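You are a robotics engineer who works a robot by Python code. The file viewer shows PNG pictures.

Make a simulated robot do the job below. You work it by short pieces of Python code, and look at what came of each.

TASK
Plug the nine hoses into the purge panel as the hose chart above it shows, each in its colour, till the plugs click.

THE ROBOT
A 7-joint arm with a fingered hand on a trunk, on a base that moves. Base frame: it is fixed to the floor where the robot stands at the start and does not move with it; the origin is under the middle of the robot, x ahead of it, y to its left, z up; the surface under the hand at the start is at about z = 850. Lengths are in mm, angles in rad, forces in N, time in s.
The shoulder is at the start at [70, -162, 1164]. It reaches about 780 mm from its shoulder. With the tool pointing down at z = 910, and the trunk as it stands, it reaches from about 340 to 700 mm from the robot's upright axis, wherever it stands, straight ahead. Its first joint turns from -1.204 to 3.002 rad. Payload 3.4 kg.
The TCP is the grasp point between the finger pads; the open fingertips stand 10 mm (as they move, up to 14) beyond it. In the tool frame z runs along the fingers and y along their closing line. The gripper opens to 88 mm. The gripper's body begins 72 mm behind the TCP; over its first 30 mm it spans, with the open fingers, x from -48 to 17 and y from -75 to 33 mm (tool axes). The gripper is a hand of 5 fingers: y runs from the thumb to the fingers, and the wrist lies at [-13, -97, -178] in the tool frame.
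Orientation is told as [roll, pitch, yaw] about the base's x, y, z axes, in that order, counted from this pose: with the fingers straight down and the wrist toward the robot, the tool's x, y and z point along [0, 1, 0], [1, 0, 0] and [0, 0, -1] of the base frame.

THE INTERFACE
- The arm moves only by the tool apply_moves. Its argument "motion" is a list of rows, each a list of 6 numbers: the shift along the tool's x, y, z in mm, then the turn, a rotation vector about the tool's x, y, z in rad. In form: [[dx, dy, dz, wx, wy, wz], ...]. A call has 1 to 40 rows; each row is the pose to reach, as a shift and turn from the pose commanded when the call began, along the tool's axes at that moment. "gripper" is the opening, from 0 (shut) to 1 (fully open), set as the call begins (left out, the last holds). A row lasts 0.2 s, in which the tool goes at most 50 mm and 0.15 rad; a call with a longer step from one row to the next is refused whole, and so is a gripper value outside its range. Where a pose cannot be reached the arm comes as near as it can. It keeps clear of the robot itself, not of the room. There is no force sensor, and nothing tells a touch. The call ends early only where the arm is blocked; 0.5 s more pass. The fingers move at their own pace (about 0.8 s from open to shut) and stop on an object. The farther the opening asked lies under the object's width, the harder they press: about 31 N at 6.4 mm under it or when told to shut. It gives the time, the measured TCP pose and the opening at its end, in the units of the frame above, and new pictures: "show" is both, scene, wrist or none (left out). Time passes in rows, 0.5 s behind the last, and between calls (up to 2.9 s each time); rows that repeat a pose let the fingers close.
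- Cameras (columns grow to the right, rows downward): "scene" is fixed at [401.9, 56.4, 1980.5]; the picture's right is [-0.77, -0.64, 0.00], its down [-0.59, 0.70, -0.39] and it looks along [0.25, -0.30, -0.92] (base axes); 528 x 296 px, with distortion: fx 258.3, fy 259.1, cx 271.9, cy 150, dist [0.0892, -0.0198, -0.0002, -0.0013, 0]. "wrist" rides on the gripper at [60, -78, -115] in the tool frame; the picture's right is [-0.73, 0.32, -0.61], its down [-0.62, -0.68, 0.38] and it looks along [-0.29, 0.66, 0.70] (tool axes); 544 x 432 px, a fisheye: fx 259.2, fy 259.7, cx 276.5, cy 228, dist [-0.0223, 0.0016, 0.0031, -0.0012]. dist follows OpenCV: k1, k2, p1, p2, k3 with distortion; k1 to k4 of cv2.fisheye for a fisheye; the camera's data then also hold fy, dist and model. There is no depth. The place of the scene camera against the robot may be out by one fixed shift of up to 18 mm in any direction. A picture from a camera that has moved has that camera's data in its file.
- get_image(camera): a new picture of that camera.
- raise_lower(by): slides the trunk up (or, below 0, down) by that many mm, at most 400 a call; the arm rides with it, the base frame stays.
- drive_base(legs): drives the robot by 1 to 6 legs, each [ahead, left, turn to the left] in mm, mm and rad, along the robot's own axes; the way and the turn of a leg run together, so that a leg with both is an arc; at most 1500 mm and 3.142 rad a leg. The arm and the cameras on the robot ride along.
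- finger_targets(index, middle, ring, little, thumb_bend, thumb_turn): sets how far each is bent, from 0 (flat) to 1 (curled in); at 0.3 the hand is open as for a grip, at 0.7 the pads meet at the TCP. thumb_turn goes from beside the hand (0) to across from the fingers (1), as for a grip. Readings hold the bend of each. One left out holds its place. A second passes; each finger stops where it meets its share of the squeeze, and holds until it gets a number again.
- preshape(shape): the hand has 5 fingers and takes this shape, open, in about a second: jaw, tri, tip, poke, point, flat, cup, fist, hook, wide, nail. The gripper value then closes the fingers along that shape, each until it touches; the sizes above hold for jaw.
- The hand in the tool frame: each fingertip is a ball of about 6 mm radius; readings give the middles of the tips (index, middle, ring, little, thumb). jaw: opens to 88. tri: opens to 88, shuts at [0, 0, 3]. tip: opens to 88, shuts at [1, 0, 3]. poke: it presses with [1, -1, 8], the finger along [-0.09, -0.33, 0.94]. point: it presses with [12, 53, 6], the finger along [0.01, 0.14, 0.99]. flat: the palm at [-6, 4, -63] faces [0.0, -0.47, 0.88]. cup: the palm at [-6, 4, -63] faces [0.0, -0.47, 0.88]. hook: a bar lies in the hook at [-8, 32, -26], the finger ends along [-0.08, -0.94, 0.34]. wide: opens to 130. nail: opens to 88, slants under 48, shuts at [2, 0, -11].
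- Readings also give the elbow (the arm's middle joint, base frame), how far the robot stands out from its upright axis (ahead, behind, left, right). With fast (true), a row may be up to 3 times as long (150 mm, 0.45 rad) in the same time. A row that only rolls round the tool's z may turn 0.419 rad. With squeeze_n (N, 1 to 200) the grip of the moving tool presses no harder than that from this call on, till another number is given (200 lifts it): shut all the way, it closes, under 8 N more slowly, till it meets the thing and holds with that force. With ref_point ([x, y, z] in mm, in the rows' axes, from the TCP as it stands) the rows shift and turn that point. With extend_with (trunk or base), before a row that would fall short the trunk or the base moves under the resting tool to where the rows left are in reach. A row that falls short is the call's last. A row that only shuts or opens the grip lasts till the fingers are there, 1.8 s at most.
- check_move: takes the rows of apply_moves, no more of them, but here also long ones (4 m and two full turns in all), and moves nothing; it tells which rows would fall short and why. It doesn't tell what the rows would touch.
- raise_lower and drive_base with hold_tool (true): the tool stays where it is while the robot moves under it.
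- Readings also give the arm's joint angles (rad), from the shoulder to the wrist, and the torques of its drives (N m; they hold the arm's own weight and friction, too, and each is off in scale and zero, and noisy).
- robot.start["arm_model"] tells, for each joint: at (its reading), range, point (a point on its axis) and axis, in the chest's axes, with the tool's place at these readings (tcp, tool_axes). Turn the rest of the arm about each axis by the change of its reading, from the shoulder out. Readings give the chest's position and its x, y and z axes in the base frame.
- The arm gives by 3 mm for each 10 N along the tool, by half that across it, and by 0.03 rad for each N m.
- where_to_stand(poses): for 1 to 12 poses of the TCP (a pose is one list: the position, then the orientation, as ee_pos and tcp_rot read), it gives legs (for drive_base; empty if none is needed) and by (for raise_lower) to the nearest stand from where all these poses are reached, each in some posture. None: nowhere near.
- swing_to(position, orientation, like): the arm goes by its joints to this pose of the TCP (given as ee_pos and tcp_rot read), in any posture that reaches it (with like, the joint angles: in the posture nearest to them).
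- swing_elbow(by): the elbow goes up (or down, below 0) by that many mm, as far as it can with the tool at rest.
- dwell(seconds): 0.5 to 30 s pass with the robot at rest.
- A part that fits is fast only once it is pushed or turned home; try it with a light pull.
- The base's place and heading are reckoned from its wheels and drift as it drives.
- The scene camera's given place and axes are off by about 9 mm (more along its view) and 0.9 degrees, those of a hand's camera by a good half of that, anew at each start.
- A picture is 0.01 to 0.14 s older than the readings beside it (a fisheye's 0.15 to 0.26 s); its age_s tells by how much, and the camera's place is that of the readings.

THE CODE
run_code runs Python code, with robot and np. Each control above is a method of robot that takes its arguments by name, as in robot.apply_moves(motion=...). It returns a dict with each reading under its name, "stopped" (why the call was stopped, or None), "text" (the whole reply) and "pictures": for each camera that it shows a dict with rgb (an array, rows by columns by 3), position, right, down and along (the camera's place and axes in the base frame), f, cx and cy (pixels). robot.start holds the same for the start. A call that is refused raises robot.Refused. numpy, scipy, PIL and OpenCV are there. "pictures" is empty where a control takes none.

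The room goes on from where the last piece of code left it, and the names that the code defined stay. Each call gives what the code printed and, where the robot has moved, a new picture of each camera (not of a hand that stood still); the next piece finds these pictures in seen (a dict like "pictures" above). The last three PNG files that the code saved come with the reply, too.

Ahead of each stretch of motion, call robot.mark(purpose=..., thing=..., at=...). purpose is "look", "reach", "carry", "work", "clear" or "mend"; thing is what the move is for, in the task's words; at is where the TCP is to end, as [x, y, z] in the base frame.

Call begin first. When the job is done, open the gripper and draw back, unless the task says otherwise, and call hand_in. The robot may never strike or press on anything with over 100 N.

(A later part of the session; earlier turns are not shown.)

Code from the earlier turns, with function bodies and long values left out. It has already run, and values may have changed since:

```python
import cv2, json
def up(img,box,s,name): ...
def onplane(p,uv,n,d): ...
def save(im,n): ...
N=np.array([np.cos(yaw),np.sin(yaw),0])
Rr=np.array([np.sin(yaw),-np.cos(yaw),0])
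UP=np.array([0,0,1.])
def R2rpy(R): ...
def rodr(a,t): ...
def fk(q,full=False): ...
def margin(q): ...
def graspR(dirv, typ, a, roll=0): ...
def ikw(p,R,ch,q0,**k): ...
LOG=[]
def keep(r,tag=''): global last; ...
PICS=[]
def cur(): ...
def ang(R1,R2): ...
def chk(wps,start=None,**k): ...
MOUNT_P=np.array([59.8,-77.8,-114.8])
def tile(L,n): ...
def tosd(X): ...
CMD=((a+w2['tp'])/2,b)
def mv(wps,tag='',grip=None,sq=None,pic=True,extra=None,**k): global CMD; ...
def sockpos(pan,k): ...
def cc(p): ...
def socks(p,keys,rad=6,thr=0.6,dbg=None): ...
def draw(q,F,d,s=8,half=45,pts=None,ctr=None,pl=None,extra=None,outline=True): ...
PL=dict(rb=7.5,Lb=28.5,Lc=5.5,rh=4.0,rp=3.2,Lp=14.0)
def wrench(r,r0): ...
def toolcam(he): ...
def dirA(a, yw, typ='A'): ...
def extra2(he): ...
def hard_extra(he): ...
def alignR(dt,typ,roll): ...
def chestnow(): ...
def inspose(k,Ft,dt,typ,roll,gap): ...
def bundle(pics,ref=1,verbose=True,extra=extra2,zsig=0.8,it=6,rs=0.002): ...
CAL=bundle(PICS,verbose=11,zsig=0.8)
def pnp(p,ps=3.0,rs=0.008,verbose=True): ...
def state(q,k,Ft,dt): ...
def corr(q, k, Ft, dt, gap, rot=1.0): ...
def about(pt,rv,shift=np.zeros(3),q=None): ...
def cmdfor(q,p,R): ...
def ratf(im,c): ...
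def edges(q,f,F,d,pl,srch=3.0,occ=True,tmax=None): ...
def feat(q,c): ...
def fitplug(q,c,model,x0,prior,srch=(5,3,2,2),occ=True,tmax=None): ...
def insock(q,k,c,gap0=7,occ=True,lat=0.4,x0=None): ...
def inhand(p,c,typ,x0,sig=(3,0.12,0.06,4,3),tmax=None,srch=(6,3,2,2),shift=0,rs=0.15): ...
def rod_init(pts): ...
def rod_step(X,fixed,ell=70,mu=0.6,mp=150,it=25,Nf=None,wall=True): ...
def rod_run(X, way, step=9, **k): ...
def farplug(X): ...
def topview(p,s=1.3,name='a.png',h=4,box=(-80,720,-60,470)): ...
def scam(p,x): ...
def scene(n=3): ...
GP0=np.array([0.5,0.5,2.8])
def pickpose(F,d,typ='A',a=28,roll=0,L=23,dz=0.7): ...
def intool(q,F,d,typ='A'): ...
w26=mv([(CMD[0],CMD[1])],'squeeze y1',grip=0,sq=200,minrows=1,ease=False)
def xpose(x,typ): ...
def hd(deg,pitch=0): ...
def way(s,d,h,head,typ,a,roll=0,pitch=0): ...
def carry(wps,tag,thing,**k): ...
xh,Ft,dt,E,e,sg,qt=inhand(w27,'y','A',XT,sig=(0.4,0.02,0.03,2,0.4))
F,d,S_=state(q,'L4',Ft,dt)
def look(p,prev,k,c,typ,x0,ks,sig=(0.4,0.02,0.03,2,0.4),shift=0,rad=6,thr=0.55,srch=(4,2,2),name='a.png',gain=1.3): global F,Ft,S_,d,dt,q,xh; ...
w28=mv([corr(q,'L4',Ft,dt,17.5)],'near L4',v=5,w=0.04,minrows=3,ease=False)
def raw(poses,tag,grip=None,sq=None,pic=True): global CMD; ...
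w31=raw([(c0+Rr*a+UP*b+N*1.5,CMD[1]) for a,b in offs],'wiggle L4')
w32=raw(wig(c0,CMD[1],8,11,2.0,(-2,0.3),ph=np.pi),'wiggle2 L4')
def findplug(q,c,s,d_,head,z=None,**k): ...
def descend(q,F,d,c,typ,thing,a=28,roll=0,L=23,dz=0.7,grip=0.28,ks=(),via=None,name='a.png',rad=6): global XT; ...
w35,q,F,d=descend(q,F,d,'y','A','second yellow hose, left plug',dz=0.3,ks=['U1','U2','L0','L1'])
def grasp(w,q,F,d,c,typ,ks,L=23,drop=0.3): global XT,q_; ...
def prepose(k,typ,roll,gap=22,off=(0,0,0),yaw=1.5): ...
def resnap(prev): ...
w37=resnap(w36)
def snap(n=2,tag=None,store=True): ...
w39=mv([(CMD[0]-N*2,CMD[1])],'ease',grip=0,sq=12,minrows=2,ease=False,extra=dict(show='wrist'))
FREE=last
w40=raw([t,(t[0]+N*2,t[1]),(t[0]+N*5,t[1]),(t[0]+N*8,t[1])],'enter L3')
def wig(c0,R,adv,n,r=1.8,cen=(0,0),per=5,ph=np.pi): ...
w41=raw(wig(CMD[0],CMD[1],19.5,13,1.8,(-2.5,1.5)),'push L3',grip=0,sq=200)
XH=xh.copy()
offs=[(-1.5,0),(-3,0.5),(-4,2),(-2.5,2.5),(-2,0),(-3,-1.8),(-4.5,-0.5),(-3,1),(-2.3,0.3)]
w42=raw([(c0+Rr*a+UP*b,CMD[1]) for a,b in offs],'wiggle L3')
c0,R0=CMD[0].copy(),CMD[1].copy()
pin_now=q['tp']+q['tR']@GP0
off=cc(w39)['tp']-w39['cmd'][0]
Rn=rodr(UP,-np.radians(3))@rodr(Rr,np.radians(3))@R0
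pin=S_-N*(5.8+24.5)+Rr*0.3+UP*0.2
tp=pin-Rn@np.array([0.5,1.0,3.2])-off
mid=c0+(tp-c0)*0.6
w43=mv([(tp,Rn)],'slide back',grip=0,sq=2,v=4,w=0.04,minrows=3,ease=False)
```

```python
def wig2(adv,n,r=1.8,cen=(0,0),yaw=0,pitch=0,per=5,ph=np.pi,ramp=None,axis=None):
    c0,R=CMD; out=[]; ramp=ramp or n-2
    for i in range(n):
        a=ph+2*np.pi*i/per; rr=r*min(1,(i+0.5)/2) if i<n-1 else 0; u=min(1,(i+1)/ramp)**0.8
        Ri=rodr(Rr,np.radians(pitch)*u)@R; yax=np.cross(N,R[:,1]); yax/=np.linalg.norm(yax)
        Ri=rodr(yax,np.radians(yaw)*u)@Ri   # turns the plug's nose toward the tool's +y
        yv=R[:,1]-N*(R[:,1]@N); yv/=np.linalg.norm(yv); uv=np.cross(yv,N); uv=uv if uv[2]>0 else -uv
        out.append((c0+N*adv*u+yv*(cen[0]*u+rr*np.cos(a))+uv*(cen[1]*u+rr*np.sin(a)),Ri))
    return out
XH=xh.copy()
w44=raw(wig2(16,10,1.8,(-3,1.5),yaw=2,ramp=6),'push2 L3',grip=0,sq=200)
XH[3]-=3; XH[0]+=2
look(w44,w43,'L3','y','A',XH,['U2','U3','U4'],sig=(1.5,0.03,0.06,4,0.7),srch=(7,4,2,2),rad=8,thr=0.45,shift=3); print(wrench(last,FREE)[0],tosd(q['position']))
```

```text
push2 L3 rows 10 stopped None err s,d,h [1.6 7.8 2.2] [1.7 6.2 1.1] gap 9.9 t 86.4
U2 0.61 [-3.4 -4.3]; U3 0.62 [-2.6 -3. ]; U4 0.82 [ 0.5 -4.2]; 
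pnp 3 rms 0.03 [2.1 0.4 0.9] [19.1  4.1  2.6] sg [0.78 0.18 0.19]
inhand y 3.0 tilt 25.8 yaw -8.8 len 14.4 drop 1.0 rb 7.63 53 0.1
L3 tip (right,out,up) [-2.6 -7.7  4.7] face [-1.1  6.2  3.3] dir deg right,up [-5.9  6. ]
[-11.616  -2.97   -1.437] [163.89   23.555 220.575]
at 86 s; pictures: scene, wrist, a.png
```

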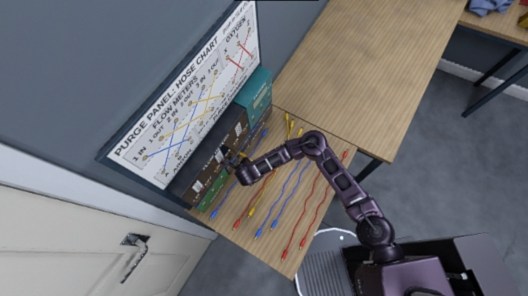

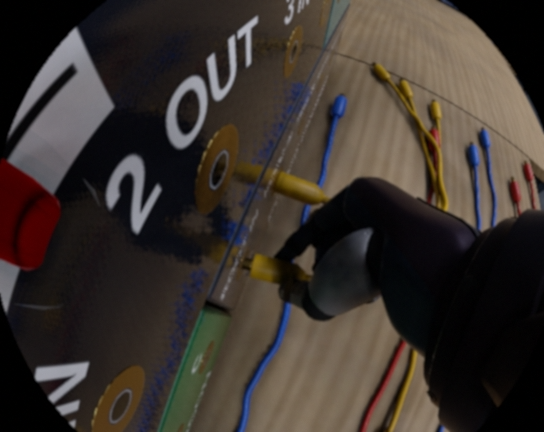

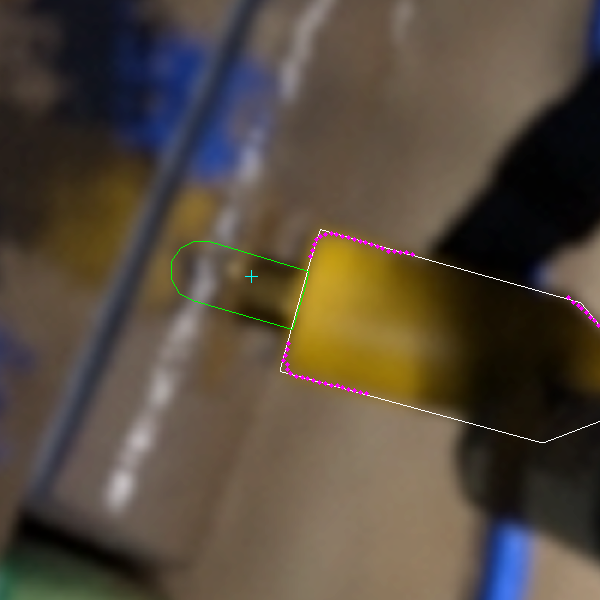

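```python
for tag,r in LOG:
    if any(s in tag for s in ('L4','L3','L5','ease','unload','slide')) and 'fingertips' in r:
        ft=r['fingertips']; print('%-11s'%tag,'idx',ft[0],'thumb',ft[4],'gap',r['finger_gap'],'bend',r['bend'][0],r['bend'][4:],)
def crop(p,s=5,box=(215,205,345,325),g=2.2): 
    x0,y0,x1,y1=box; im=cv2.resize(p['rgb'][y0:y1,x0:x1],None,fx=s,fy=s,interpolation=cv2.INTER_CUBIC); return (255*np.clip(im/255.*1.2,0,1)**(1/g*1.3)).astype(np.uint8)
save(tile([crop(p,3.5) for p in (w28,w31,w32,w40,w41,w44)],3),'a.png')
```

```text
pre L5      idx [1.5, 12.3, 2.4] thumb [1.0, -9.3, 1.0] gap 13.1 bend 0.66 [0.65, 1.0]
near L5     idx [1.5, 12.3, 2.4] thumb [1.0, -9.3, 1.0] gap 13.1 bend 0.66 [0.65, 1.0]
enter L5    idx [1.5, 12.3, 2.4] thumb [0.4, -9.7, 1.5] gap 13.0 bend 0.65 [0.65, 1.0]
push L5     idx [-1.0, 12.7, 1.5] thumb [-3.7, -7.7, -0.4] gap 12.9 bend 0.65 [0.65, 1.0]
push2 L5    idx [1.2, 12.6, 2.3] thumb [-7.5, -6.8, -1.0] gap 12.6 bend 0.65 [0.65, 1.0]
pull L5     idx [2.3, 12.4, 2.6] thumb [-4.4, -6.9, -0.8] gap 12.6 bend 0.65 [0.65, 1.0]
open L5     idx [0.9, 18.8, 2.2] thumb [-0.4, -20.1, 2.4] gap 27.8 bend 0.58 [0.59, 1.0]
regrip L5   idx [-0.5, 18.5, 4.0] thumb [-0.4, -20.1, 2.4] gap 22.7 bend 0.57 [0.59, 1.0]
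close L5    idx [1.5, 7.8, 3.2] thumb [0.5, -11.2, 1.5] gap 8.3 bend 0.67 [0.65, 1.0]
square L5   idx [2.8, -3.1, -1.2] thumb [-5.4, 3.6, -4.4] gap 5.0 bend 0.74 [0.68, 1.0]
open2 L5    idx [-0.1, 21.6, 4.5] thumb [0.2, -21.9, 2.4] gap 27.5 bend 0.55 [0.58, 1.0]
regrip2 L5  idx [0.6, 20.0, 3.9] thumb [-0.6, -20.9, 3.0] gap 25.2 bend 0.56 [0.59, 1.0]
regrip3 L5  idx [0.6, 20.0, 3.9] thumb [-0.6, -20.9, 3.0] gap 25.2 bend 0.56 [0.59, 1.0]
close2 L5   idx [4.0, -8.0, -2.4] thumb [-3.5, 5.8, -4.5] gap 8.2 bend 0.76 [0.8, 1.0]
pre L4      idx [1.7, 10.0, 3.5] thumb [1.6, -11.3, 2.1] gap 9.0 bend 0.66 [0.64, 1.0]
near L4     idx [1.7, 10.0, 3.5] thumb [1.6, -12.1, 2.1] gap 10.7 bend 0.66 [0.64, 1.0]
enter L4    idx [1.7, 10.0, 3.5] thumb [-2.3, -11.1, 1.9] gap 9.9 bend 0.66 [0.64, 1.0]
push L4     idx [-0.2, 10.5, 3.6] thumb [-2.3, -9.7, 1.0] gap 9.4 bend 0.65 [0.64, 1.0]
wiggle L4   idx [-0.2, 10.5, 3.6] thumb [-1.2, -8.7, 1.3] gap 10.5 bend 0.65 [0.64, 1.0]
wiggle2 L4  idx [-0.5, 13.4, 2.7] thumb [-2.7, -7.5, 0.0] gap 11.3 bend 0.63 [0.64, 1.0]
pull L4     idx [0.5, 11.3, 2.7] thumb [1.1, -9.3, 1.0] gap 10.3 bend 0.65 [0.64, 1.0]
open L4     idx [-0.1, 19.5, 3.4] thumb [-0.1, -19.5, 3.0] gap 27.3 bend 0.57 [0.57, 1.0]
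pre L3      idx [3.8, 9.2, 3.2] thumb [3.5, -11.1, 1.9] gap 10.4 bend 0.66 [0.65, 1.0]
near L3     idx [1.0, 9.6, 3.6] thumb [3.5, -12.1, 1.8] gap 10.4 bend 0.66 [0.65, 1.0]
ease        idx [1.0, 9.6, 3.6] thumb [1.7, -12.2, 2.6] gap 11.1 bend 0.66 [0.65, 1.0]
enter L3    idx [1.3, 11.6, 2.7] thumb [0.8, -12.7, 1.8] gap 10.7 bend 0.65 [0.65, 1.0]
push L3     idx [-0.6, 13.0, 3.3] thumb [-7.3, -7.2, 0.1] gap 10.6 bend 0.63 [0.66, 1.0]
wiggle L3   idx [0.9, 14.6, 2.8] thumb [-7.7, -5.4, -0.3] gap 11.1 bend 0.61 [0.66, 1.0]
unload      idx [-0.4, 13.7, 2.8] thumb [-4.3, -7.1, -0.1] gap 11.3 bend 0.62 [0.66, 1.0]
slide back  idx [1.1, 10.8, 4.8] thumb [-0.7, -11.6, 1.9] gap 10.8 bend 0.64 [0.65, 1.0]
push2 L3    idx [0.2, 14.3, 2.8] thumb [-10.1, -5.0, -1.0] gap 9.9 bend 0.62 [0.66, 1.0]
at 86 s; pictures: a.png
```

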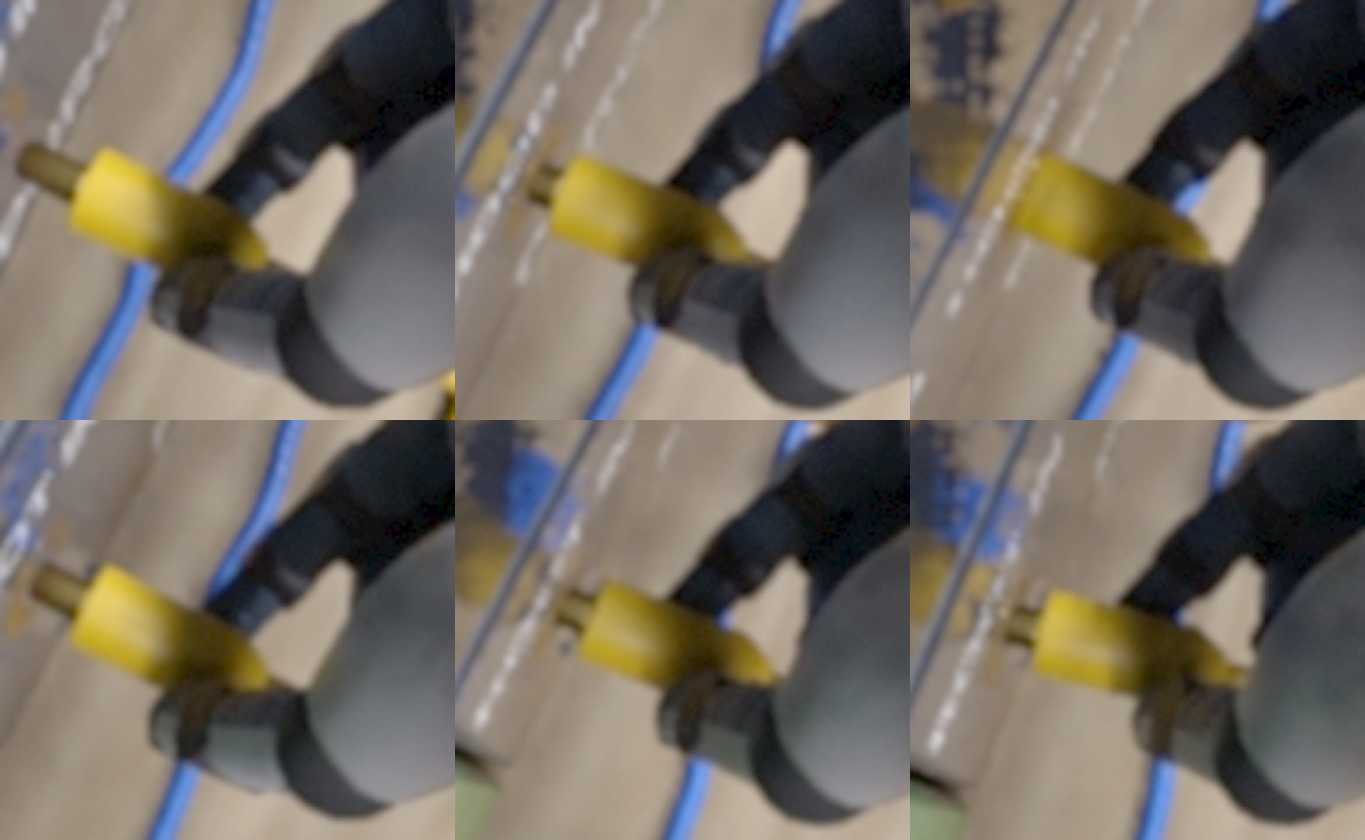

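```python
off=cc(w39)['tp']-w39['cmd'][0]
c0,R0=CMD[0].copy(),CMD[1].copy()
raw([(c0-N*5+Rr*1.5-UP*1,R0),(c0-N*9+Rr*2.5-UP*1.5,R0)],'unload',pic=False)
Rn=graspR(N,'A',31,20); pin=S_-N*(6+39)-UP*0.5; tp=pin-Rn@GP0-off
robot.mark(purpose='mend',thing='second yellow plug in ROOT IN',at=[float(v) for v in tp])
w45=mv([(CMD[0],CMD[1]),(tp,Rn)],'behind',grip=0.25,v=8,w=0.05)
w45['dp']=w43['dp'].copy(); socks(w45,['U2','U3','U4','L1','L2'],rad=8); q=pnp(w45); x,im=insock(q,'L3','y',gap0=6); save(im,'a.png')
print('pinch',tosd(q['tp']+q['tR']@GP0)-tosd(S_),last['fingertips'])
```

```text
unload rows 2 stopped None err s,d,h [-0.6  1.5  2.2] None gap 10.0 t 87.1
behind rows 5 stopped None err [-0.7  1.   1.3] [-1.3 -0.9 -0.4] [ 0.005  0.006 -0.008] gap 22.4 q [1.285, 1.414, -1.658, 1.733, -2.236, 1.356, -0.075] t 88.6
U2 0.59 [ 0.8 -3.5]; U3 0.71 [ 0.3 -2.3]; U4 0.9 [ 0.1 -1.2]; L1 0.74 [ 0.5 -1.8]; L2 0.86 [ 0.4 -1.2]; 
pnp 4 rms 0.22 [ 3.  -0.5  1.4] [ 3.3 -2.  -5.3] sg [0.19 0.1  0.11]
L3 gap 5.4 deg right,up [-3.6  6. ] lat [ 0.2 -0.   8.1] 119 0.15 [0.4 1.4]
pinch [ 0.256 44.862 -0.814] [[0.4, 17.3, 2.6], [-6.5, -2.5, -40.8], [-21.1, -5.3, -47.1], [-31.5, -6.8, -51.9], [0.6, -17.6, 3.1]]
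at 89 s; pictures: scene, wrist, a.png
```

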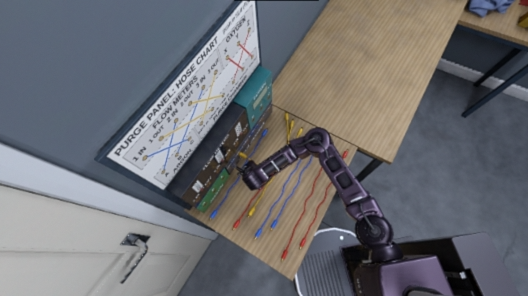

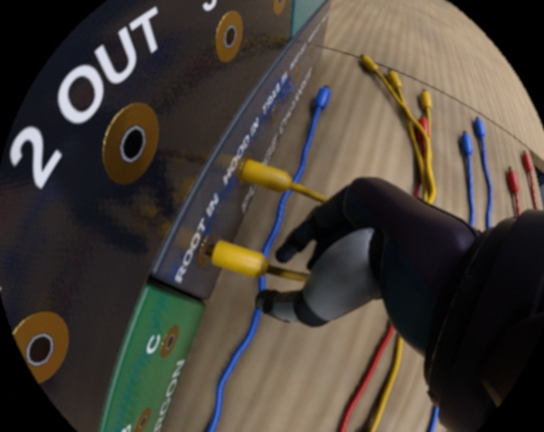

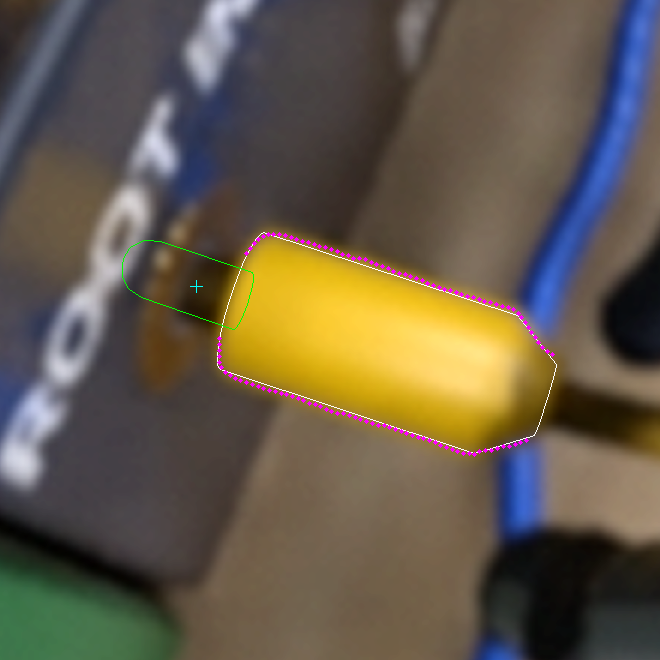

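```python
robot.mark(purpose='work',thing='press the second yellow plug home in ROOT IN',at=[float(v) for v in CMD[0]+N*16])
FREE=last
w46=raw([(CMD[0],CMD[1])]+wig2(15,9,1.5,(-1.5,0.3),ramp=7),'fork L3',grip=0.09,sq=200)
w46['dp']=w45['dp'].copy(); socks(w46,['U2','U3','U4','L1','L2'],rad=8,thr=0.5); q=pnp(w46); x,im=insock(q,'L3','y',gap0=3); save(im,'a.png')
print('pinch',tosd(q['tp']+q['tR']@GP0)-tosd(S_),last['fingertips'][::4],wrench(last,FREE)[0])
```

```text
fork L3 rows 10 stopped None err s,d,h [ 0.7  2.  -0. ] [-0.6  2.3 -1.4] gap 5.7 t 91.7
U2 0.8 [-1.5  0.7]; U3 0.74 [-2.7  2.2]; U4 0.88 [-1.7  1.2]; L1 0 None; L2 0.72 [-1.4  0.5]; 
pnp 4 rms 0.04 [ 2.4 -1.4  1.7] [ 2.4 -0.5 -4.4] sg [0.14 0.08 0.07]
L3 gap 5.4 deg right,up [1.9 2.9] lat [0.1 0.  7.9] 73 0.15 [0.6 2.4]
pinch [-0.738 31.59  -0.789] [[-0.1, 11.1, 4.2], [-0.9, -12.4, 3.2]] [-3.065 -0.749 -0.276]
at 92 s; pictures: scene, wrist, a.png
```

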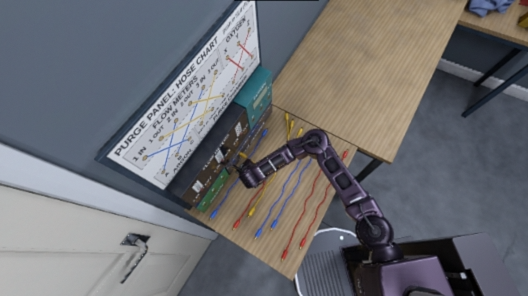

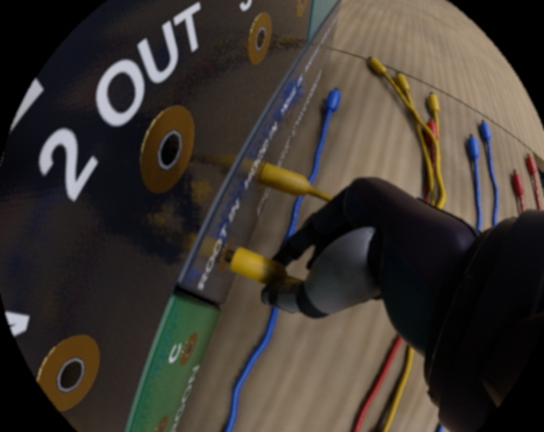

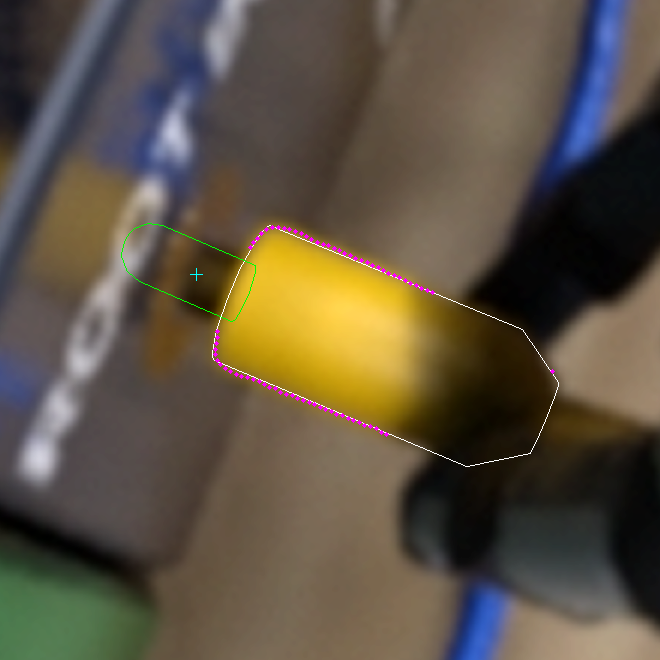

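```python
def rep(tag=''):
    ft=last['fingertips']; f=wrench(last,FREE)[0]; print('   ',tag,'idx',ft[0],'thumb',ft[4],'F push,right,up',np.round([-f@N,f@Rr,f[2]],1))
raw([(CMD[0],CMD[1])],'squeeze',grip=0,sq=200,pic=False); rep()
w47=raw(wig2(8,7,1.5,(-2.5,0.5),ramp=4),'push3 L3'); rep()
w47['dp']=w46['dp'].copy(); socks(w47,['U2','U3','U4','L1','L2'],rad=8,thr=0.5); q=pnp(w47); x,im=insock(q,'L3','y',gap0=4); save(im,'a.png')
print('pinch',tosd(q['tp']+q['tR']@GP0)-tosd(S_))
```

```text
squeeze rows 1 stopped None err s,d,h [ 0.6  1.9 -0.1] None gap 5.0 t 92.5
     idx [1.1, 9.9, 3.7] thumb [-2.5, -10.1, 1.9] F push,right,up [ 2.2 -1.  -1. ]
push3 L3 rows 7 stopped None err s,d,h [-0.6  6.4  0.4] [-0.7  7.9  0.6] gap 6.6 t 94.3
     idx [0.2, 13.9, 4.2] thumb [-4.1, -6.7, 0.8] F push,right,up [12.1 -1.5 -1.5]
U2 0.8 [0.4 3.6]; U3 0.67 [ 1.2 -0.8]; U4 0.86 [ 1.8 -1.6]; L1 0 None; L2 0.6 [1.1 1. ]; 
pnp 4 rms 0.06 [ 3.4 -1.4  0.7] [ 4.3 -0.7 -5.3] sg [0.13 0.08 0.07]
L3 gap 4.0 deg right,up [-2.   1.8] lat [0.2 0.1 7.9] 72 0.11 [0.7 2.2]
pinch [-3.227 27.852  1.042]
at 94 s; pictures: scene, wrist, a.png
```

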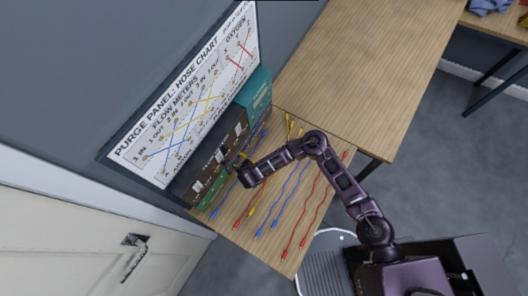

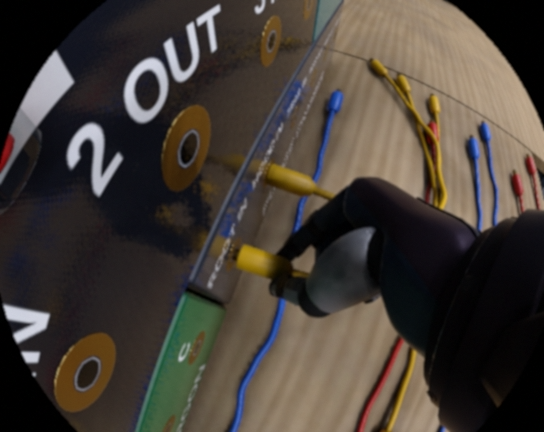

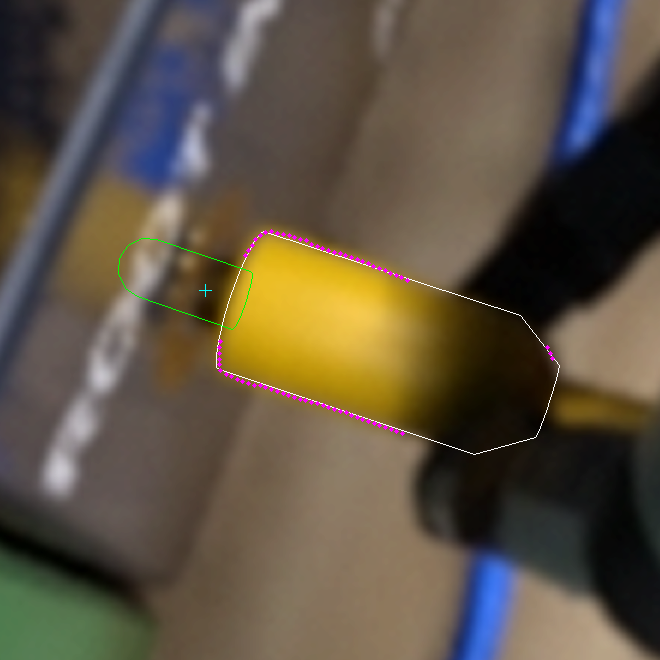

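```python
c0=CMD[0].copy(); raw([(c0-CMD[1][:,1]*1.5,CMD[1])]+[(p-CMD[1][:,1]*1.5,R) for p,R in wig2(6,8,1.5,(-0.7,0),ramp=7)],'push4 L3'); w48=PICS[-1]; rep()
w48['dp']=w47['dp'].copy(); socks(w48,['U2','U3','U4','L2'],rad=8,thr=0.5); q=pnp(w48); x,im=insock(q,'L3','y',gap0=1); save(im,'a.png')
print('pinch',tosd(q['tp']+q['tR']@GP0)-tosd(S_))
```

```text
push4 L3 rows 9 stopped None err s,d,h [-0.6  8.5  2. ] [-0.4  7.7 -0.1] gap 6.9 t 96.5
     idx [0.2, 13.9, 4.2] thumb [-1.7, -6.2, 1.0] F push,right,up [12.4 -1.3 -3.2]
U2 0.82 [-3.3 -1.8]; U3 0.61 [-3.8  0.6]; U4 0.89 [-2.8  1.2]; L2 0.48 [-1.4  0.3]; 
pnp 3 rms 0.07 [ 2.2 -2.3  1.1] [-0.8  0.9 -5.5] sg [0.77 0.18 0.21]
L3 gap -2.6 deg right,up [-1.3 -3.3] lat [0.1 0.1 8. ] 72 0.24 [0.9 3.7]
pinch [-4.346 23.645  2.147]
at 96 s; pictures: scene, wrist, a.png
```

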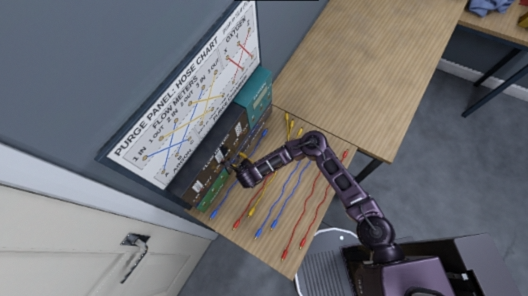

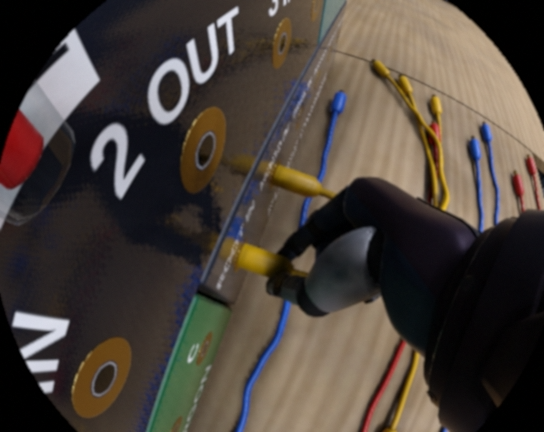

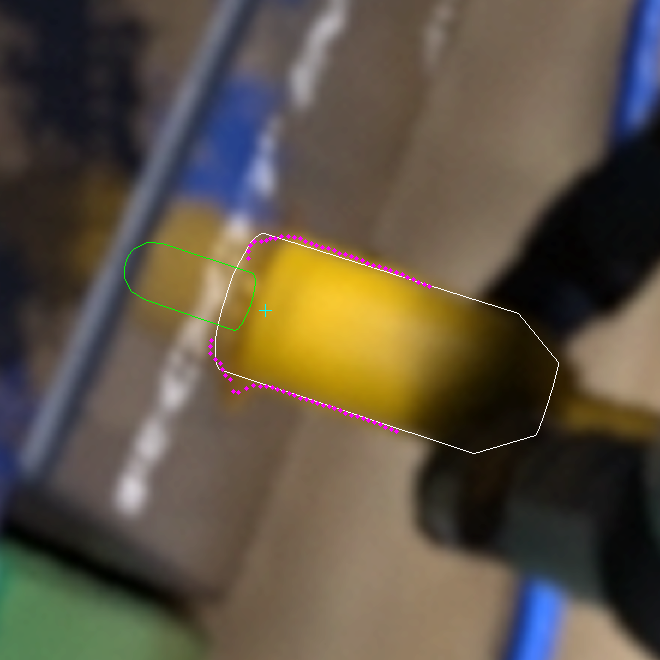

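```python
c0,R0=CMD[0].copy(),CMD[1].copy(); yv=R0[:,1]
robot.mark(purpose='work',thing='light pull on the yellow plug in ROOT IN',at=[float(v) for v in c0-N*12])
w49=raw([(c0+N*3,R0),(c0+N*3,R0),(c0-N*3+yv*1.5,R0),(c0-N*9+yv*3,R0),(c0-N*12+yv*3.5,R0)],'pull L3'); rep()
def insock(q,k,c,gap0=7,occ=True,lat=0.4,x0=None,tmin=None):
    S_=sockpos(CAL['pan'],k)
    def model(x):
        d=N+Rr*x[1]+UP*x[2]; d=d/np.linalg.norm(d); return S_+Rr*x[3]+UP*x[4]-d*x[0],d,dict(PL,rb=x[5])
    x0=np.array([gap0,0,0,0,0.,PL['rb']])
    x,E,e,sg=fitplug(q,c,model,x0,lambda x:(x-x0)/[6,.1,.1,lat,lat,.3],srch=(6,3,2,2),occ=occ)
    F,d,_=model(x); print(k,'gap',x[0].round(1),'deg right,up',np.degrees(x[1:3]).round(1),'lat',x[3:].round(1),len(E),round(e,2))
    return x,np.clip(draw(q,F,d,s=5,half=50,extra=[S_],pts=E[:,:2])*1.3,0,255).astype(np.uint8)
def seatpic(q,ks,s=5,half=45,gain=1.3):
    return np.hstack([np.clip(draw(q,sockpos(CAL['pan'],k)+N*0.5,N,s=s,half=half,pl=dict(PL,Lp=0.01,rp=0.01))*gain,0,255).astype(np.uint8) for k in ks])
w49['dp']=w46['dp'].copy(); socks(w49,['U2','U3','U4','L1','L2'],rad=8,thr=0.5); q=pnp(w49); save(seatpic(q,['L3','L4'],6),'a.png')
```

```text
pull L3 rows 5 stopped None err s,d,h [-2.6 -2.4  1. ] [-1.3 -0.7  0.1] gap 7.0 t 97.7
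     idx [1.4, 14.1, 3.4] thumb [-4.1, -5.9, 1.1] F push,right,up [-6.4 -3.4  2. ]
U2 0.69 [8.1 4.5]; U3 0.65 [8.1 1.2]; U4 0.74 [5.9 0.6]; L1 0 None; L2 0 None; 
pnp 3 rms 0.1 [ 4.4 -0.5  1.9] [ 3.9  3.2 -5. ] sg [0.79 0.18 0.21]
at 98 s; pictures: scene, wrist, a.png
```

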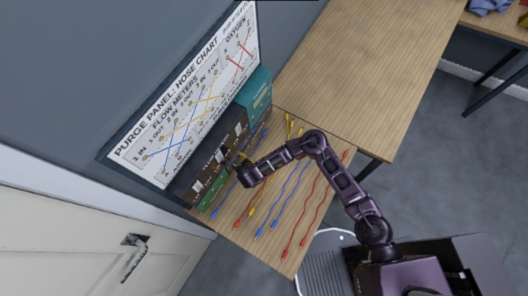

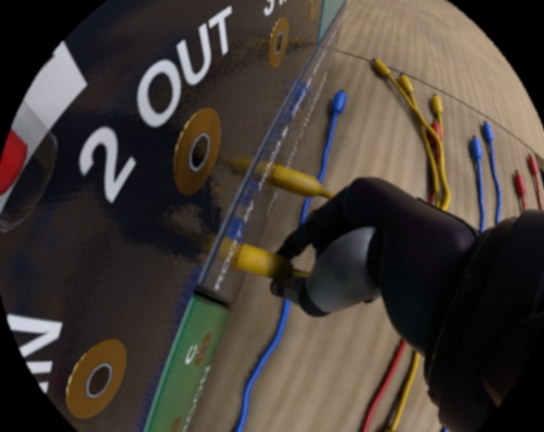

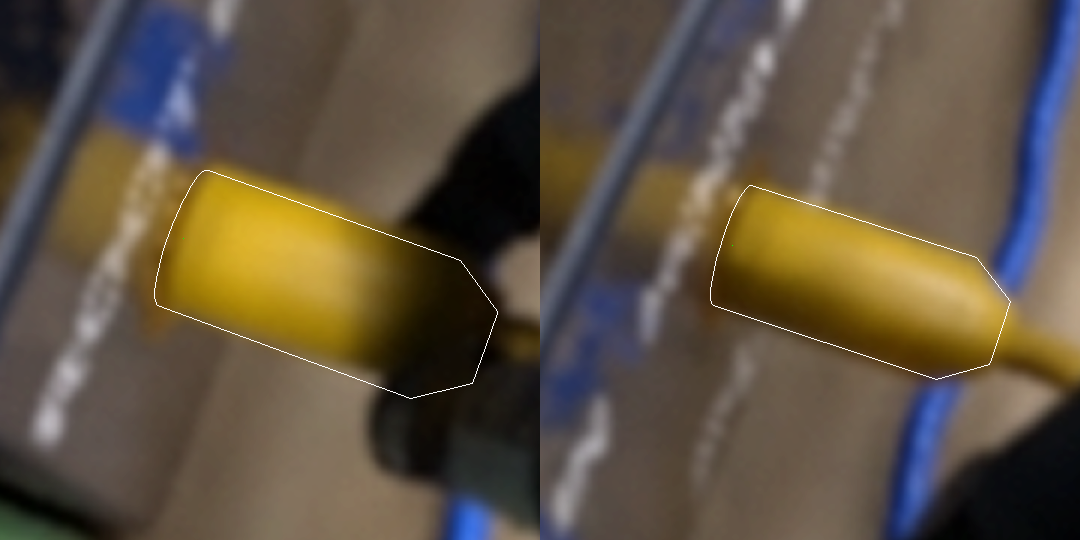

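```python
def release(thing,nxt=None):
    robot.mark(purpose='clear',thing=thing,at=[float(v) for v in CMD[0]+UP*35-N*22])
    c0,R0=CMD[0].copy(),CMD[1].copy(); raw([(c0+N*2,R0)],'open',grip=0.3,pic=False)
    return (c0-R0[:,2]*38-N*8,R0)
for s_,d_,h_,hd_,a_ in [(505,175,65,-90,42),(505,171,8,-90,42)]:
    p,R=way(s_,d_,h_,hd_,'B',a_); print(ikw(p,R,chestnow(),[0.5,1.6,-1,1.7,-2.5,0.7,-2.4],wreg=0.01,wlim=0.05))
for roll in (-30,-15,0,15):
    p,R=way(322,24,57,0,'B',42,roll); print(roll,ikw(p,R,chestnow(),[0.5,1.6,-1,1.7,-2.5,0.7,-2.4],wreg=0.01,wlim=0.05),tosd(p+R@MOUNT_P).round(0))
w0_=(CMD[0]-CMD[1][:,2]*38-N*8,CMD[1])
wps=[w0_,way(300,140,150,50,'A',5,8),way(500,178,70,-90,'B',42)]
chk(wps+[way(505,171,8,-90,'B',42),way(480,260,100,-70,'B',42),way(360,150,110,-20,'B',42,-10),way(322,24,57,0,'B',42,-15)],start=CMD,v=60,w=0.14)
```

```text
(array([ 1.205,  2.081, -1.97 ,  1.889, -2.862,  0.932, -2.034]), np.float64(0.0534725945721258), np.float64(0.00030934499983772674))
(array([ 1.671,  2.074, -2.292,  1.732, -2.862,  0.934, -2.236]), np.float64(7.506706760187603), np.float64(0.050353996874401695))
-30 (array([-0.415,  1.934, -0.627,  1.482, -2.783, -0.11 , -2.949]), np.float64(0.027707627120213144), np.float64(0.0001984122247853943)) [366. 147. 137.]
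-15 (array([-0.091,  1.805, -0.855,  1.358, -2.751, -0.363, -2.982]), np.float64(0.025057249261808173), np.float64(0.00018405734460856987)) [385. 147. 123.]
0 (array([ 0.274,  1.7  , -1.18 ,  1.188, -2.675, -0.646, -2.987]), np.float64(0.02790329978404999), np.float64(0.0001816206820722632)) [400. 147. 105.]
15 (array([ 0.356,  1.591, -1.337,  0.965, -2.482, -0.971, -2.984]), np.float64(0.05066584444259412), np.float64(0.0002222648650916489)) [410. 147.  83.]
would fall short: row 2, 3, 4, 5, 6, 7, 14, 15, 16, 17, 18 (row 2: joint 6 at its end (1 is at the shoulder); short by 7.0 mm and 0.017 rad; another posture of the arm reaches the last pose; with extend_with the robot looks for a place from which the rows are in reach)
fingertips at the last pose, as now bent (base frame): [[776.0, -213.0, 902.0], [747.0, -221.0, 949.0], [753.0, -219.0, 963.0], [758.0, -216.0, 972.0], [780.0, -229.0, 912.0]]
at 98 s; pictures: scene, wrist
```

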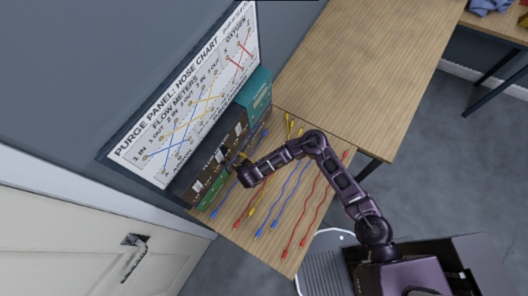

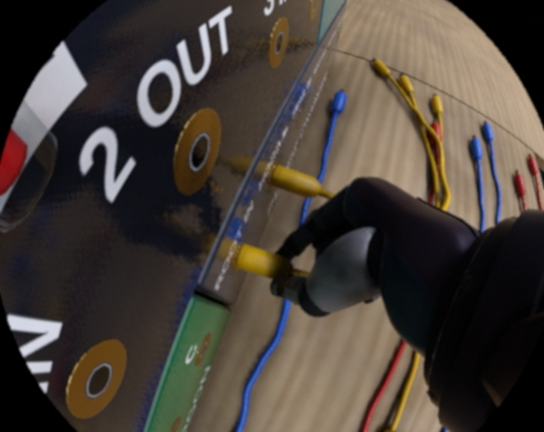

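```python
def bestq(p,R,ch,br):
    seeds=[[-0.3,1.7,-0.3,1.6,-2.3,0.6,-1.8],[1.0,1.8,-1.5,1.6,-2.3,0.6,-1.8]] if br==1 else [[-0.3,1.7,-0.3,1.6,0.5,-0.5,1.0],[1.0,1.8,-1.5,1.6,0.5,-0.5,1.0]]
    b=(-9,None)
    for q0 in seeds:
        q_,e,er=ikw(p,R,ch,q0,wreg=0.002,wlim=0.08)
        m=margin(q_) if (e<1.5 and er<0.01) else -(e/100+er*3)
        if (q_[4]<-1.3)==(br==1) and m>b[0]: b=(m,q_)
    return b
T={'pB y3':way(505,171,8,-90,'B',42),'pB y2':way(490,120,8,-60,'B',42),'pB y1':way(505,60,8,-45,'B',42),'pB b2':way(380,240,8,-70,'B',42),
   'B L5':way(322,24,57,0,'B',42,-15),'B U5':way(322,24,163,0,'B',42,-15),'B U1':way(64,24,163,0,'B',42,-15),'B U0':way(0,24,163,0,'B',42,0),
   'pA y3':way(76,170,8,90,'A',28),'pA b3':way(81,279,8,90,'A',28),'pA b1':way(-8,36,8,90,'A',28),'A L5':way(322,24,57,0,'A',28,25),'A L2':way(129,24,57,0,'A',28,25),'A L0':way(0,24,57,0,'A',28,30),'A U3':way(193,24,163,0,'A',28,25)}
c,Rc=chestnow(); print(c); print(' '*10,' '.join('%6s'%k for k in T))
for zc in (1060,1110,1165,1230):
    for br in (1,2):
        print(zc,'br',br,' '.join('%6.2f'%bestq(p,R,(np.r_[c[:2],zc],Rc),br)[0] for p,R in T.values()))
```

```text
[  70.9 -117.7 1199.1]
            pB y3  pB y2  pB y1  pB b2   B L5   B U5   B U1   B U0  pA y3  pA b3  pA b1   A L5   A L2   A L0   A U3
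1060 br 1   0.25   0.26   0.31   0.00   0.15   0.15  -0.25   0.02   0.20  -0.68   0.54   0.50   0.34   0.15  -9.00
1060 br 2   0.35   0.36   0.51   0.00   0.50   0.50   0.55   0.50   0.20  -0.68   0.53   0.50   0.00  -0.17   0.24
1110 br 1   0.10   0.15   0.24  -0.05   0.09   0.23   0.00   0.17   0.25  -0.45   0.57   0.55   0.02   0.15   0.33
1110 br 2   0.48   0.49   0.60   0.07   0.62   0.50   0.55   0.55   0.25  -0.45   0.65   0.41   0.01  -0.23   0.28
1165 br 1  -0.06   0.04   0.17  -0.40   0.04   0.16   0.12   0.35   0.26  -0.06   0.46   0.60   0.15   0.23   0.41
1165 br 2   0.60   0.65   0.50   0.18   0.76   0.50   0.50   0.72   0.34  -0.06   0.76   0.37   0.00  -0.22   0.16
1230 br 1  -0.35   0.00   0.09  -0.73   0.00   0.08   0.31   0.19   0.20   0.11   0.36   0.58   0.29   0.33   0.49
1230 br 2   0.55   0.71  -9.00   0.15   0.90   0.65   0.65   0.84   0.50   0.17   0.86   0.40   0.00  -0.08   0.03
at 98 s; pictures: none, as the robot has not moved
```

```python
HANDPTS=np.array([[0,20,5],[0,-20,5],[20,40,-40],[-48,40,-30],[-48,0,-20],[0,-50,-50],[80,-100,-135],[75,-65,-105],[50,-100,-110],[-13,-50,-200],[-13,-140,-160],[35,-97,-178],[-60,-97,-178],[20,30,-100],[-48,30,-100]],float)
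def swingcheck(q0,q1,ch=None,n=21):
    ch=ch or chestnow(); out=[]
    for u in np.linspace(0,1,n):
        p,R,ps,ax=fk(np.array(q0)+(np.array(q1)-q0)*u,True); P=tosd((p+HANDPTS@R.T)@ch[1].T+ch[0]); out.append((tosd(ch[1]@p+ch[0]),P[:,1].min(),P[:,2].min()))
    print('tcp path',[o[0].round().astype(int).tolist() for o in out[::4]],'min d',round(min(o[1] for o in out)),'min h',round(min(o[2] for o in out)))
ret=[(CMD[0]+UP*22-N*20,rodr(N,0.1)@CMD[1]),way(215,135,150,35,'A',20,25)]
chk(ret,start=CMD)
qa,e,er=ikw(*ret[-1],chestnow(),last['joint angles'],wreg=0.02,wlim=0.02); print(qa,e)
pre=way(498,180,85,-90,'B',42)
for s0 in ([1.0,1.8,-1.5,1.6,0.5,-0.5,1.0],[0,1.7,-0.5,1.6,0.5,-0.5,1.0]):
    qb,e,er=ikw(*pre,chestnow(),s0,wreg=0.004,wlim=0.08); print(qb,e); swingcheck(qa,qb)
```

```text
every row is in reach
fingertips at the last pose, as now bent (base frame): [[659.0, -147.0, 993.0], [645.0, -170.0, 1043.0], [633.0, -179.0, 1044.0], [624.0, -186.0, 1045.0], [643.0, -139.0, 1002.0]]
[ 1.326  1.84  -1.416  2.042 -1.871  1.283 -1.011] 0.019728667696864335
[ 0.769  2.077 -1.72   1.957  0.278 -0.894  1.347] 0.0026137884893862547
tcp path [[216, 136, 152], [162, 152, 142], [166, 126, 149], [241, 92, 135], [365, 102, 104], [496, 180, 87]] min d 69 min h 84
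[ 0.237  2.071 -1.467  1.957  0.185 -0.826  1.727] 0.0019882423458299895
tcp path [[216, 136, 152], [174, 157, 126], [185, 144, 114], [255, 124, 92], [368, 132, 72], [496, 180, 87]] min d 89 min h 65
at 98 s; pictures: scene, wrist
```

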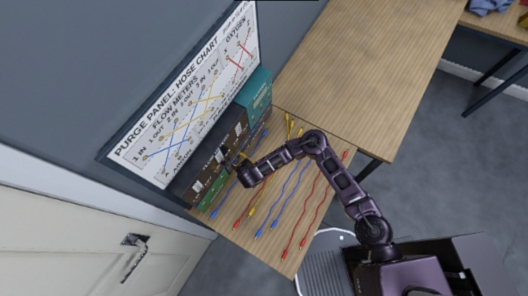

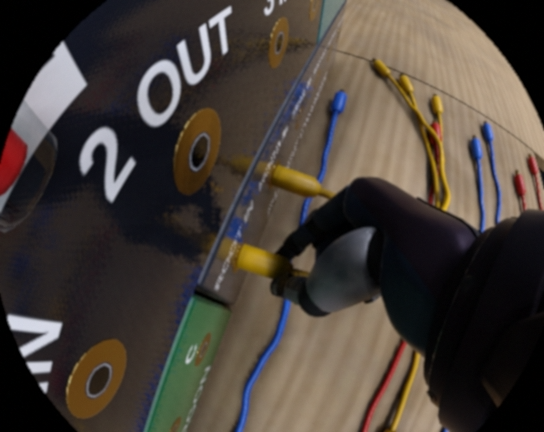

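```python
def swing(t,like,tag,thing,purpose='reach'):
    global CMD
    robot.mark(purpose=purpose,thing=thing,at=[float(v) for v in t[0]])
    r=keep(robot.swing_to(position=[float(v) for v in t[0]],orientation=[float(v) for v in R2rpy(t[1])],like=[float(v) for v in like]),tag); CMD=(t[0].copy(),t[1].copy())
    p,R=cur(); print(tag,r['stopped'],(p-t[0]).round(1),round(ang(R,t[1]),3),r['joint angles'],r['chest position'],r['clock'])
    w=snap(); w['obs']={}; w['cmd']=CMD; return w
release('yellow plug in ROOT IN')
ret=[(CMD[0]+UP*22-N*20,rodr(N,0.1)@CMD[1]),way(225,160,150,35,'A',20,25)]
w50=mv(ret,'retreat',v=40,w=0.13)
w50['dp']=np.zeros(6); socks(w50,['U2','U3','U4','U5','L2','L1'],rad=8); q=pnp(w50); save(seatpic(q,['L3','L4'],8,30),'b.png')
pre=way(495,182,95,-90,'B',42)
qb,e,er=ikw(*pre,chestnow(),[1.0,1.8,-1.5,1.6,0.5,-0.5,1.0],wreg=0.004,wlim=0.08); swingcheck(last['joint angles'],qb)
w51=swing(pre,qb,'pre y3','third yellow hose, right plug')
up(w51['rgb'],(0,0,544,432),2.2,'a.png')
```

```text
open rows 1 stopped None err s,d,h [-0.6  1.4  0.8] None gap 14.8 t 98.3
retreat rows 8 stopped None err [-2.  -1.3 -0.1] [-3.  -0.3 -0.3] [ 0.005  0.005 -0.008] gap 25.8 q [1.222, 1.929, -1.354, 2.15, -1.859, 1.239, -0.956] t 101.3
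U2 0.9 [0.4 3. ]; U3 0.91 [-0.6  2.9]; U4 0.92 [-1.5  2.4]; U5 0.91 [-2.   1.5]; L2 0.91 [0.3 1.9]; L1 0.88 [1.  1.7]; 
pnp 6 rms 0.06 [ 0.1 -0.5  2.1] [ 3.8 -1.3 -4.9] sg [0.21 0.37 0.47]
tcp path [[225, 164, 154], [171, 177, 145], [173, 147, 153], [244, 109, 140], [365, 113, 111], [493, 182, 97]] min d 78 min h 93
pre y3 None [-0.9 -0.8 -0.5] 0.006 [0.663, 2.101, -1.641, 1.997, 0.29, -0.895, 1.396] [70.4, -119.3, 1198.1] 104.2
at 104 s; pictures: scene, wrist, b.png, a.png
```

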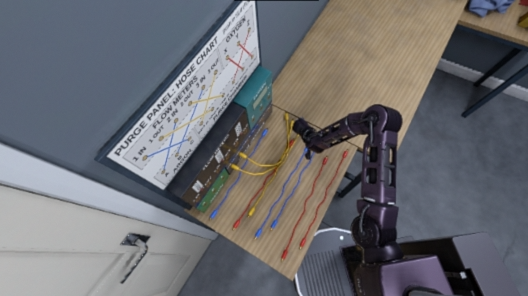

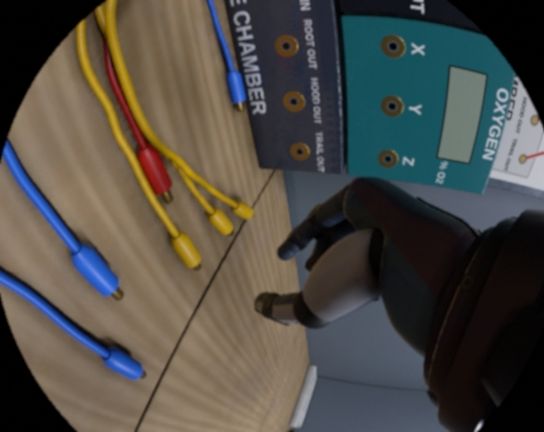

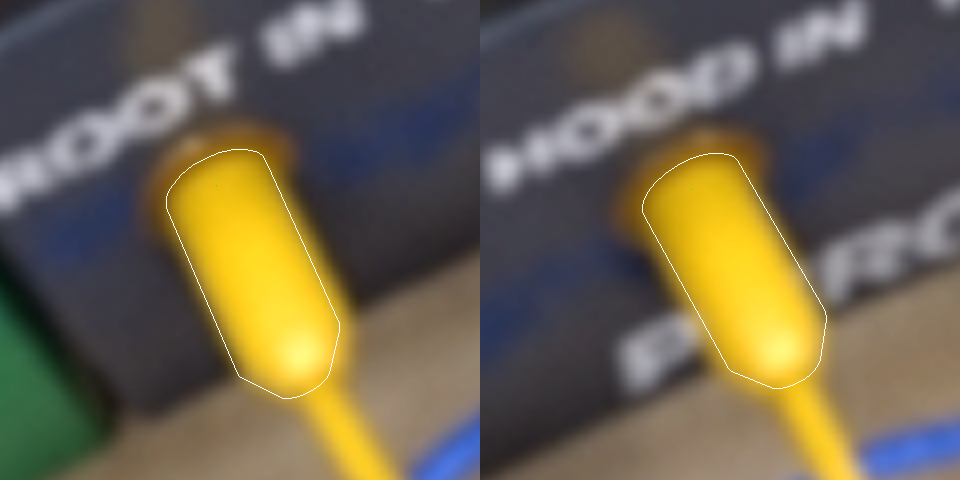

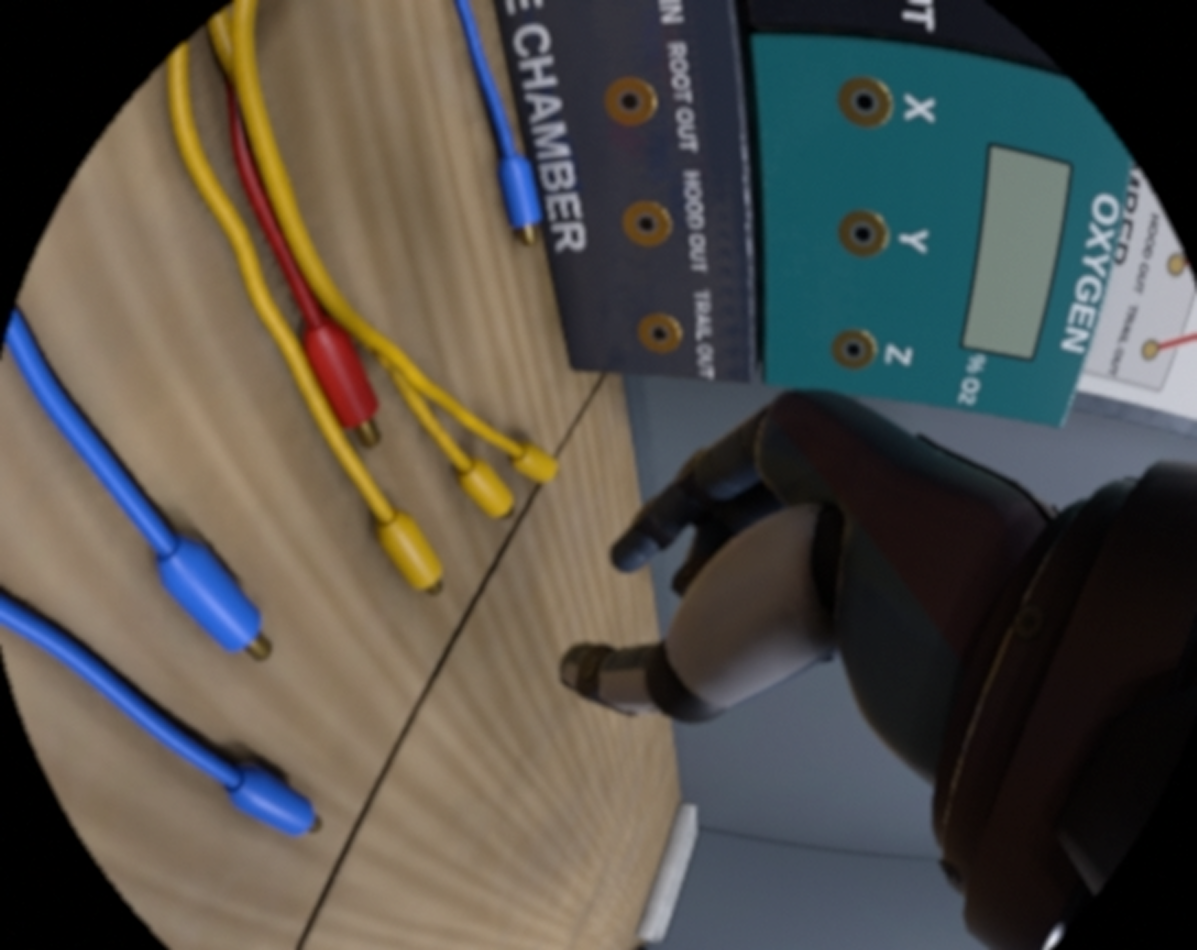

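```python
w51['dp']=np.zeros(6); socks(w51,['U6','U7','U8','L6','L7','L8'],rad=8); q=pnp(w51)
for nm,uv in {'y3R':(186,250),'y2R':(222,222),'y1R':(243,211),'r1R':(155,170),'b1R':(236,86),'b2R':(96,270),'b3R':(125,364)}.items(): print(nm,tosd(onplane(q,[uv],UP,CAL['zp']))[0].round(0))
qt=toolcam(CAL['he']); qt['rgb']=w26['rgb']; ims=[]
for a in (30,42,55):
    Ft,dt=xpose([1,np.radians(a),0,23,0],'B'); ims.append(draw(qt,Ft,dt,s=4,half=55,ctr=np.array([285,275.])))
save(np.hstack(ims),'a.png'); save(topview(scene(),1.2),'b.png')
```

```text
U6 0.93 [ 2. -2.]; U7 0.93 [ 2.2 -2.3]; U8 0.92 [ 2.3 -2.6]; L6 0.95 [ 2.2 -1.9]; L7 0.95 [ 2.2 -2.2]; L8 0.94 [ 2.2 -2.3]; 
pnp 6 rms 0.07 [-2.2 -1.1 -2.7] [ 3.  -1.1 -7. ] sg [0.41 0.78 0.91]
y3R [511. 173.   7.]
y2R [532. 117.   7.]
y1R [553.  76.   7.]
r1R [438. 164.   7.]
b1R [422.  27.   7.]
b2R [453. 239.   7.]
b3R [517. 278.   7.]
at 104 s; pictures: a.png, b.png
```

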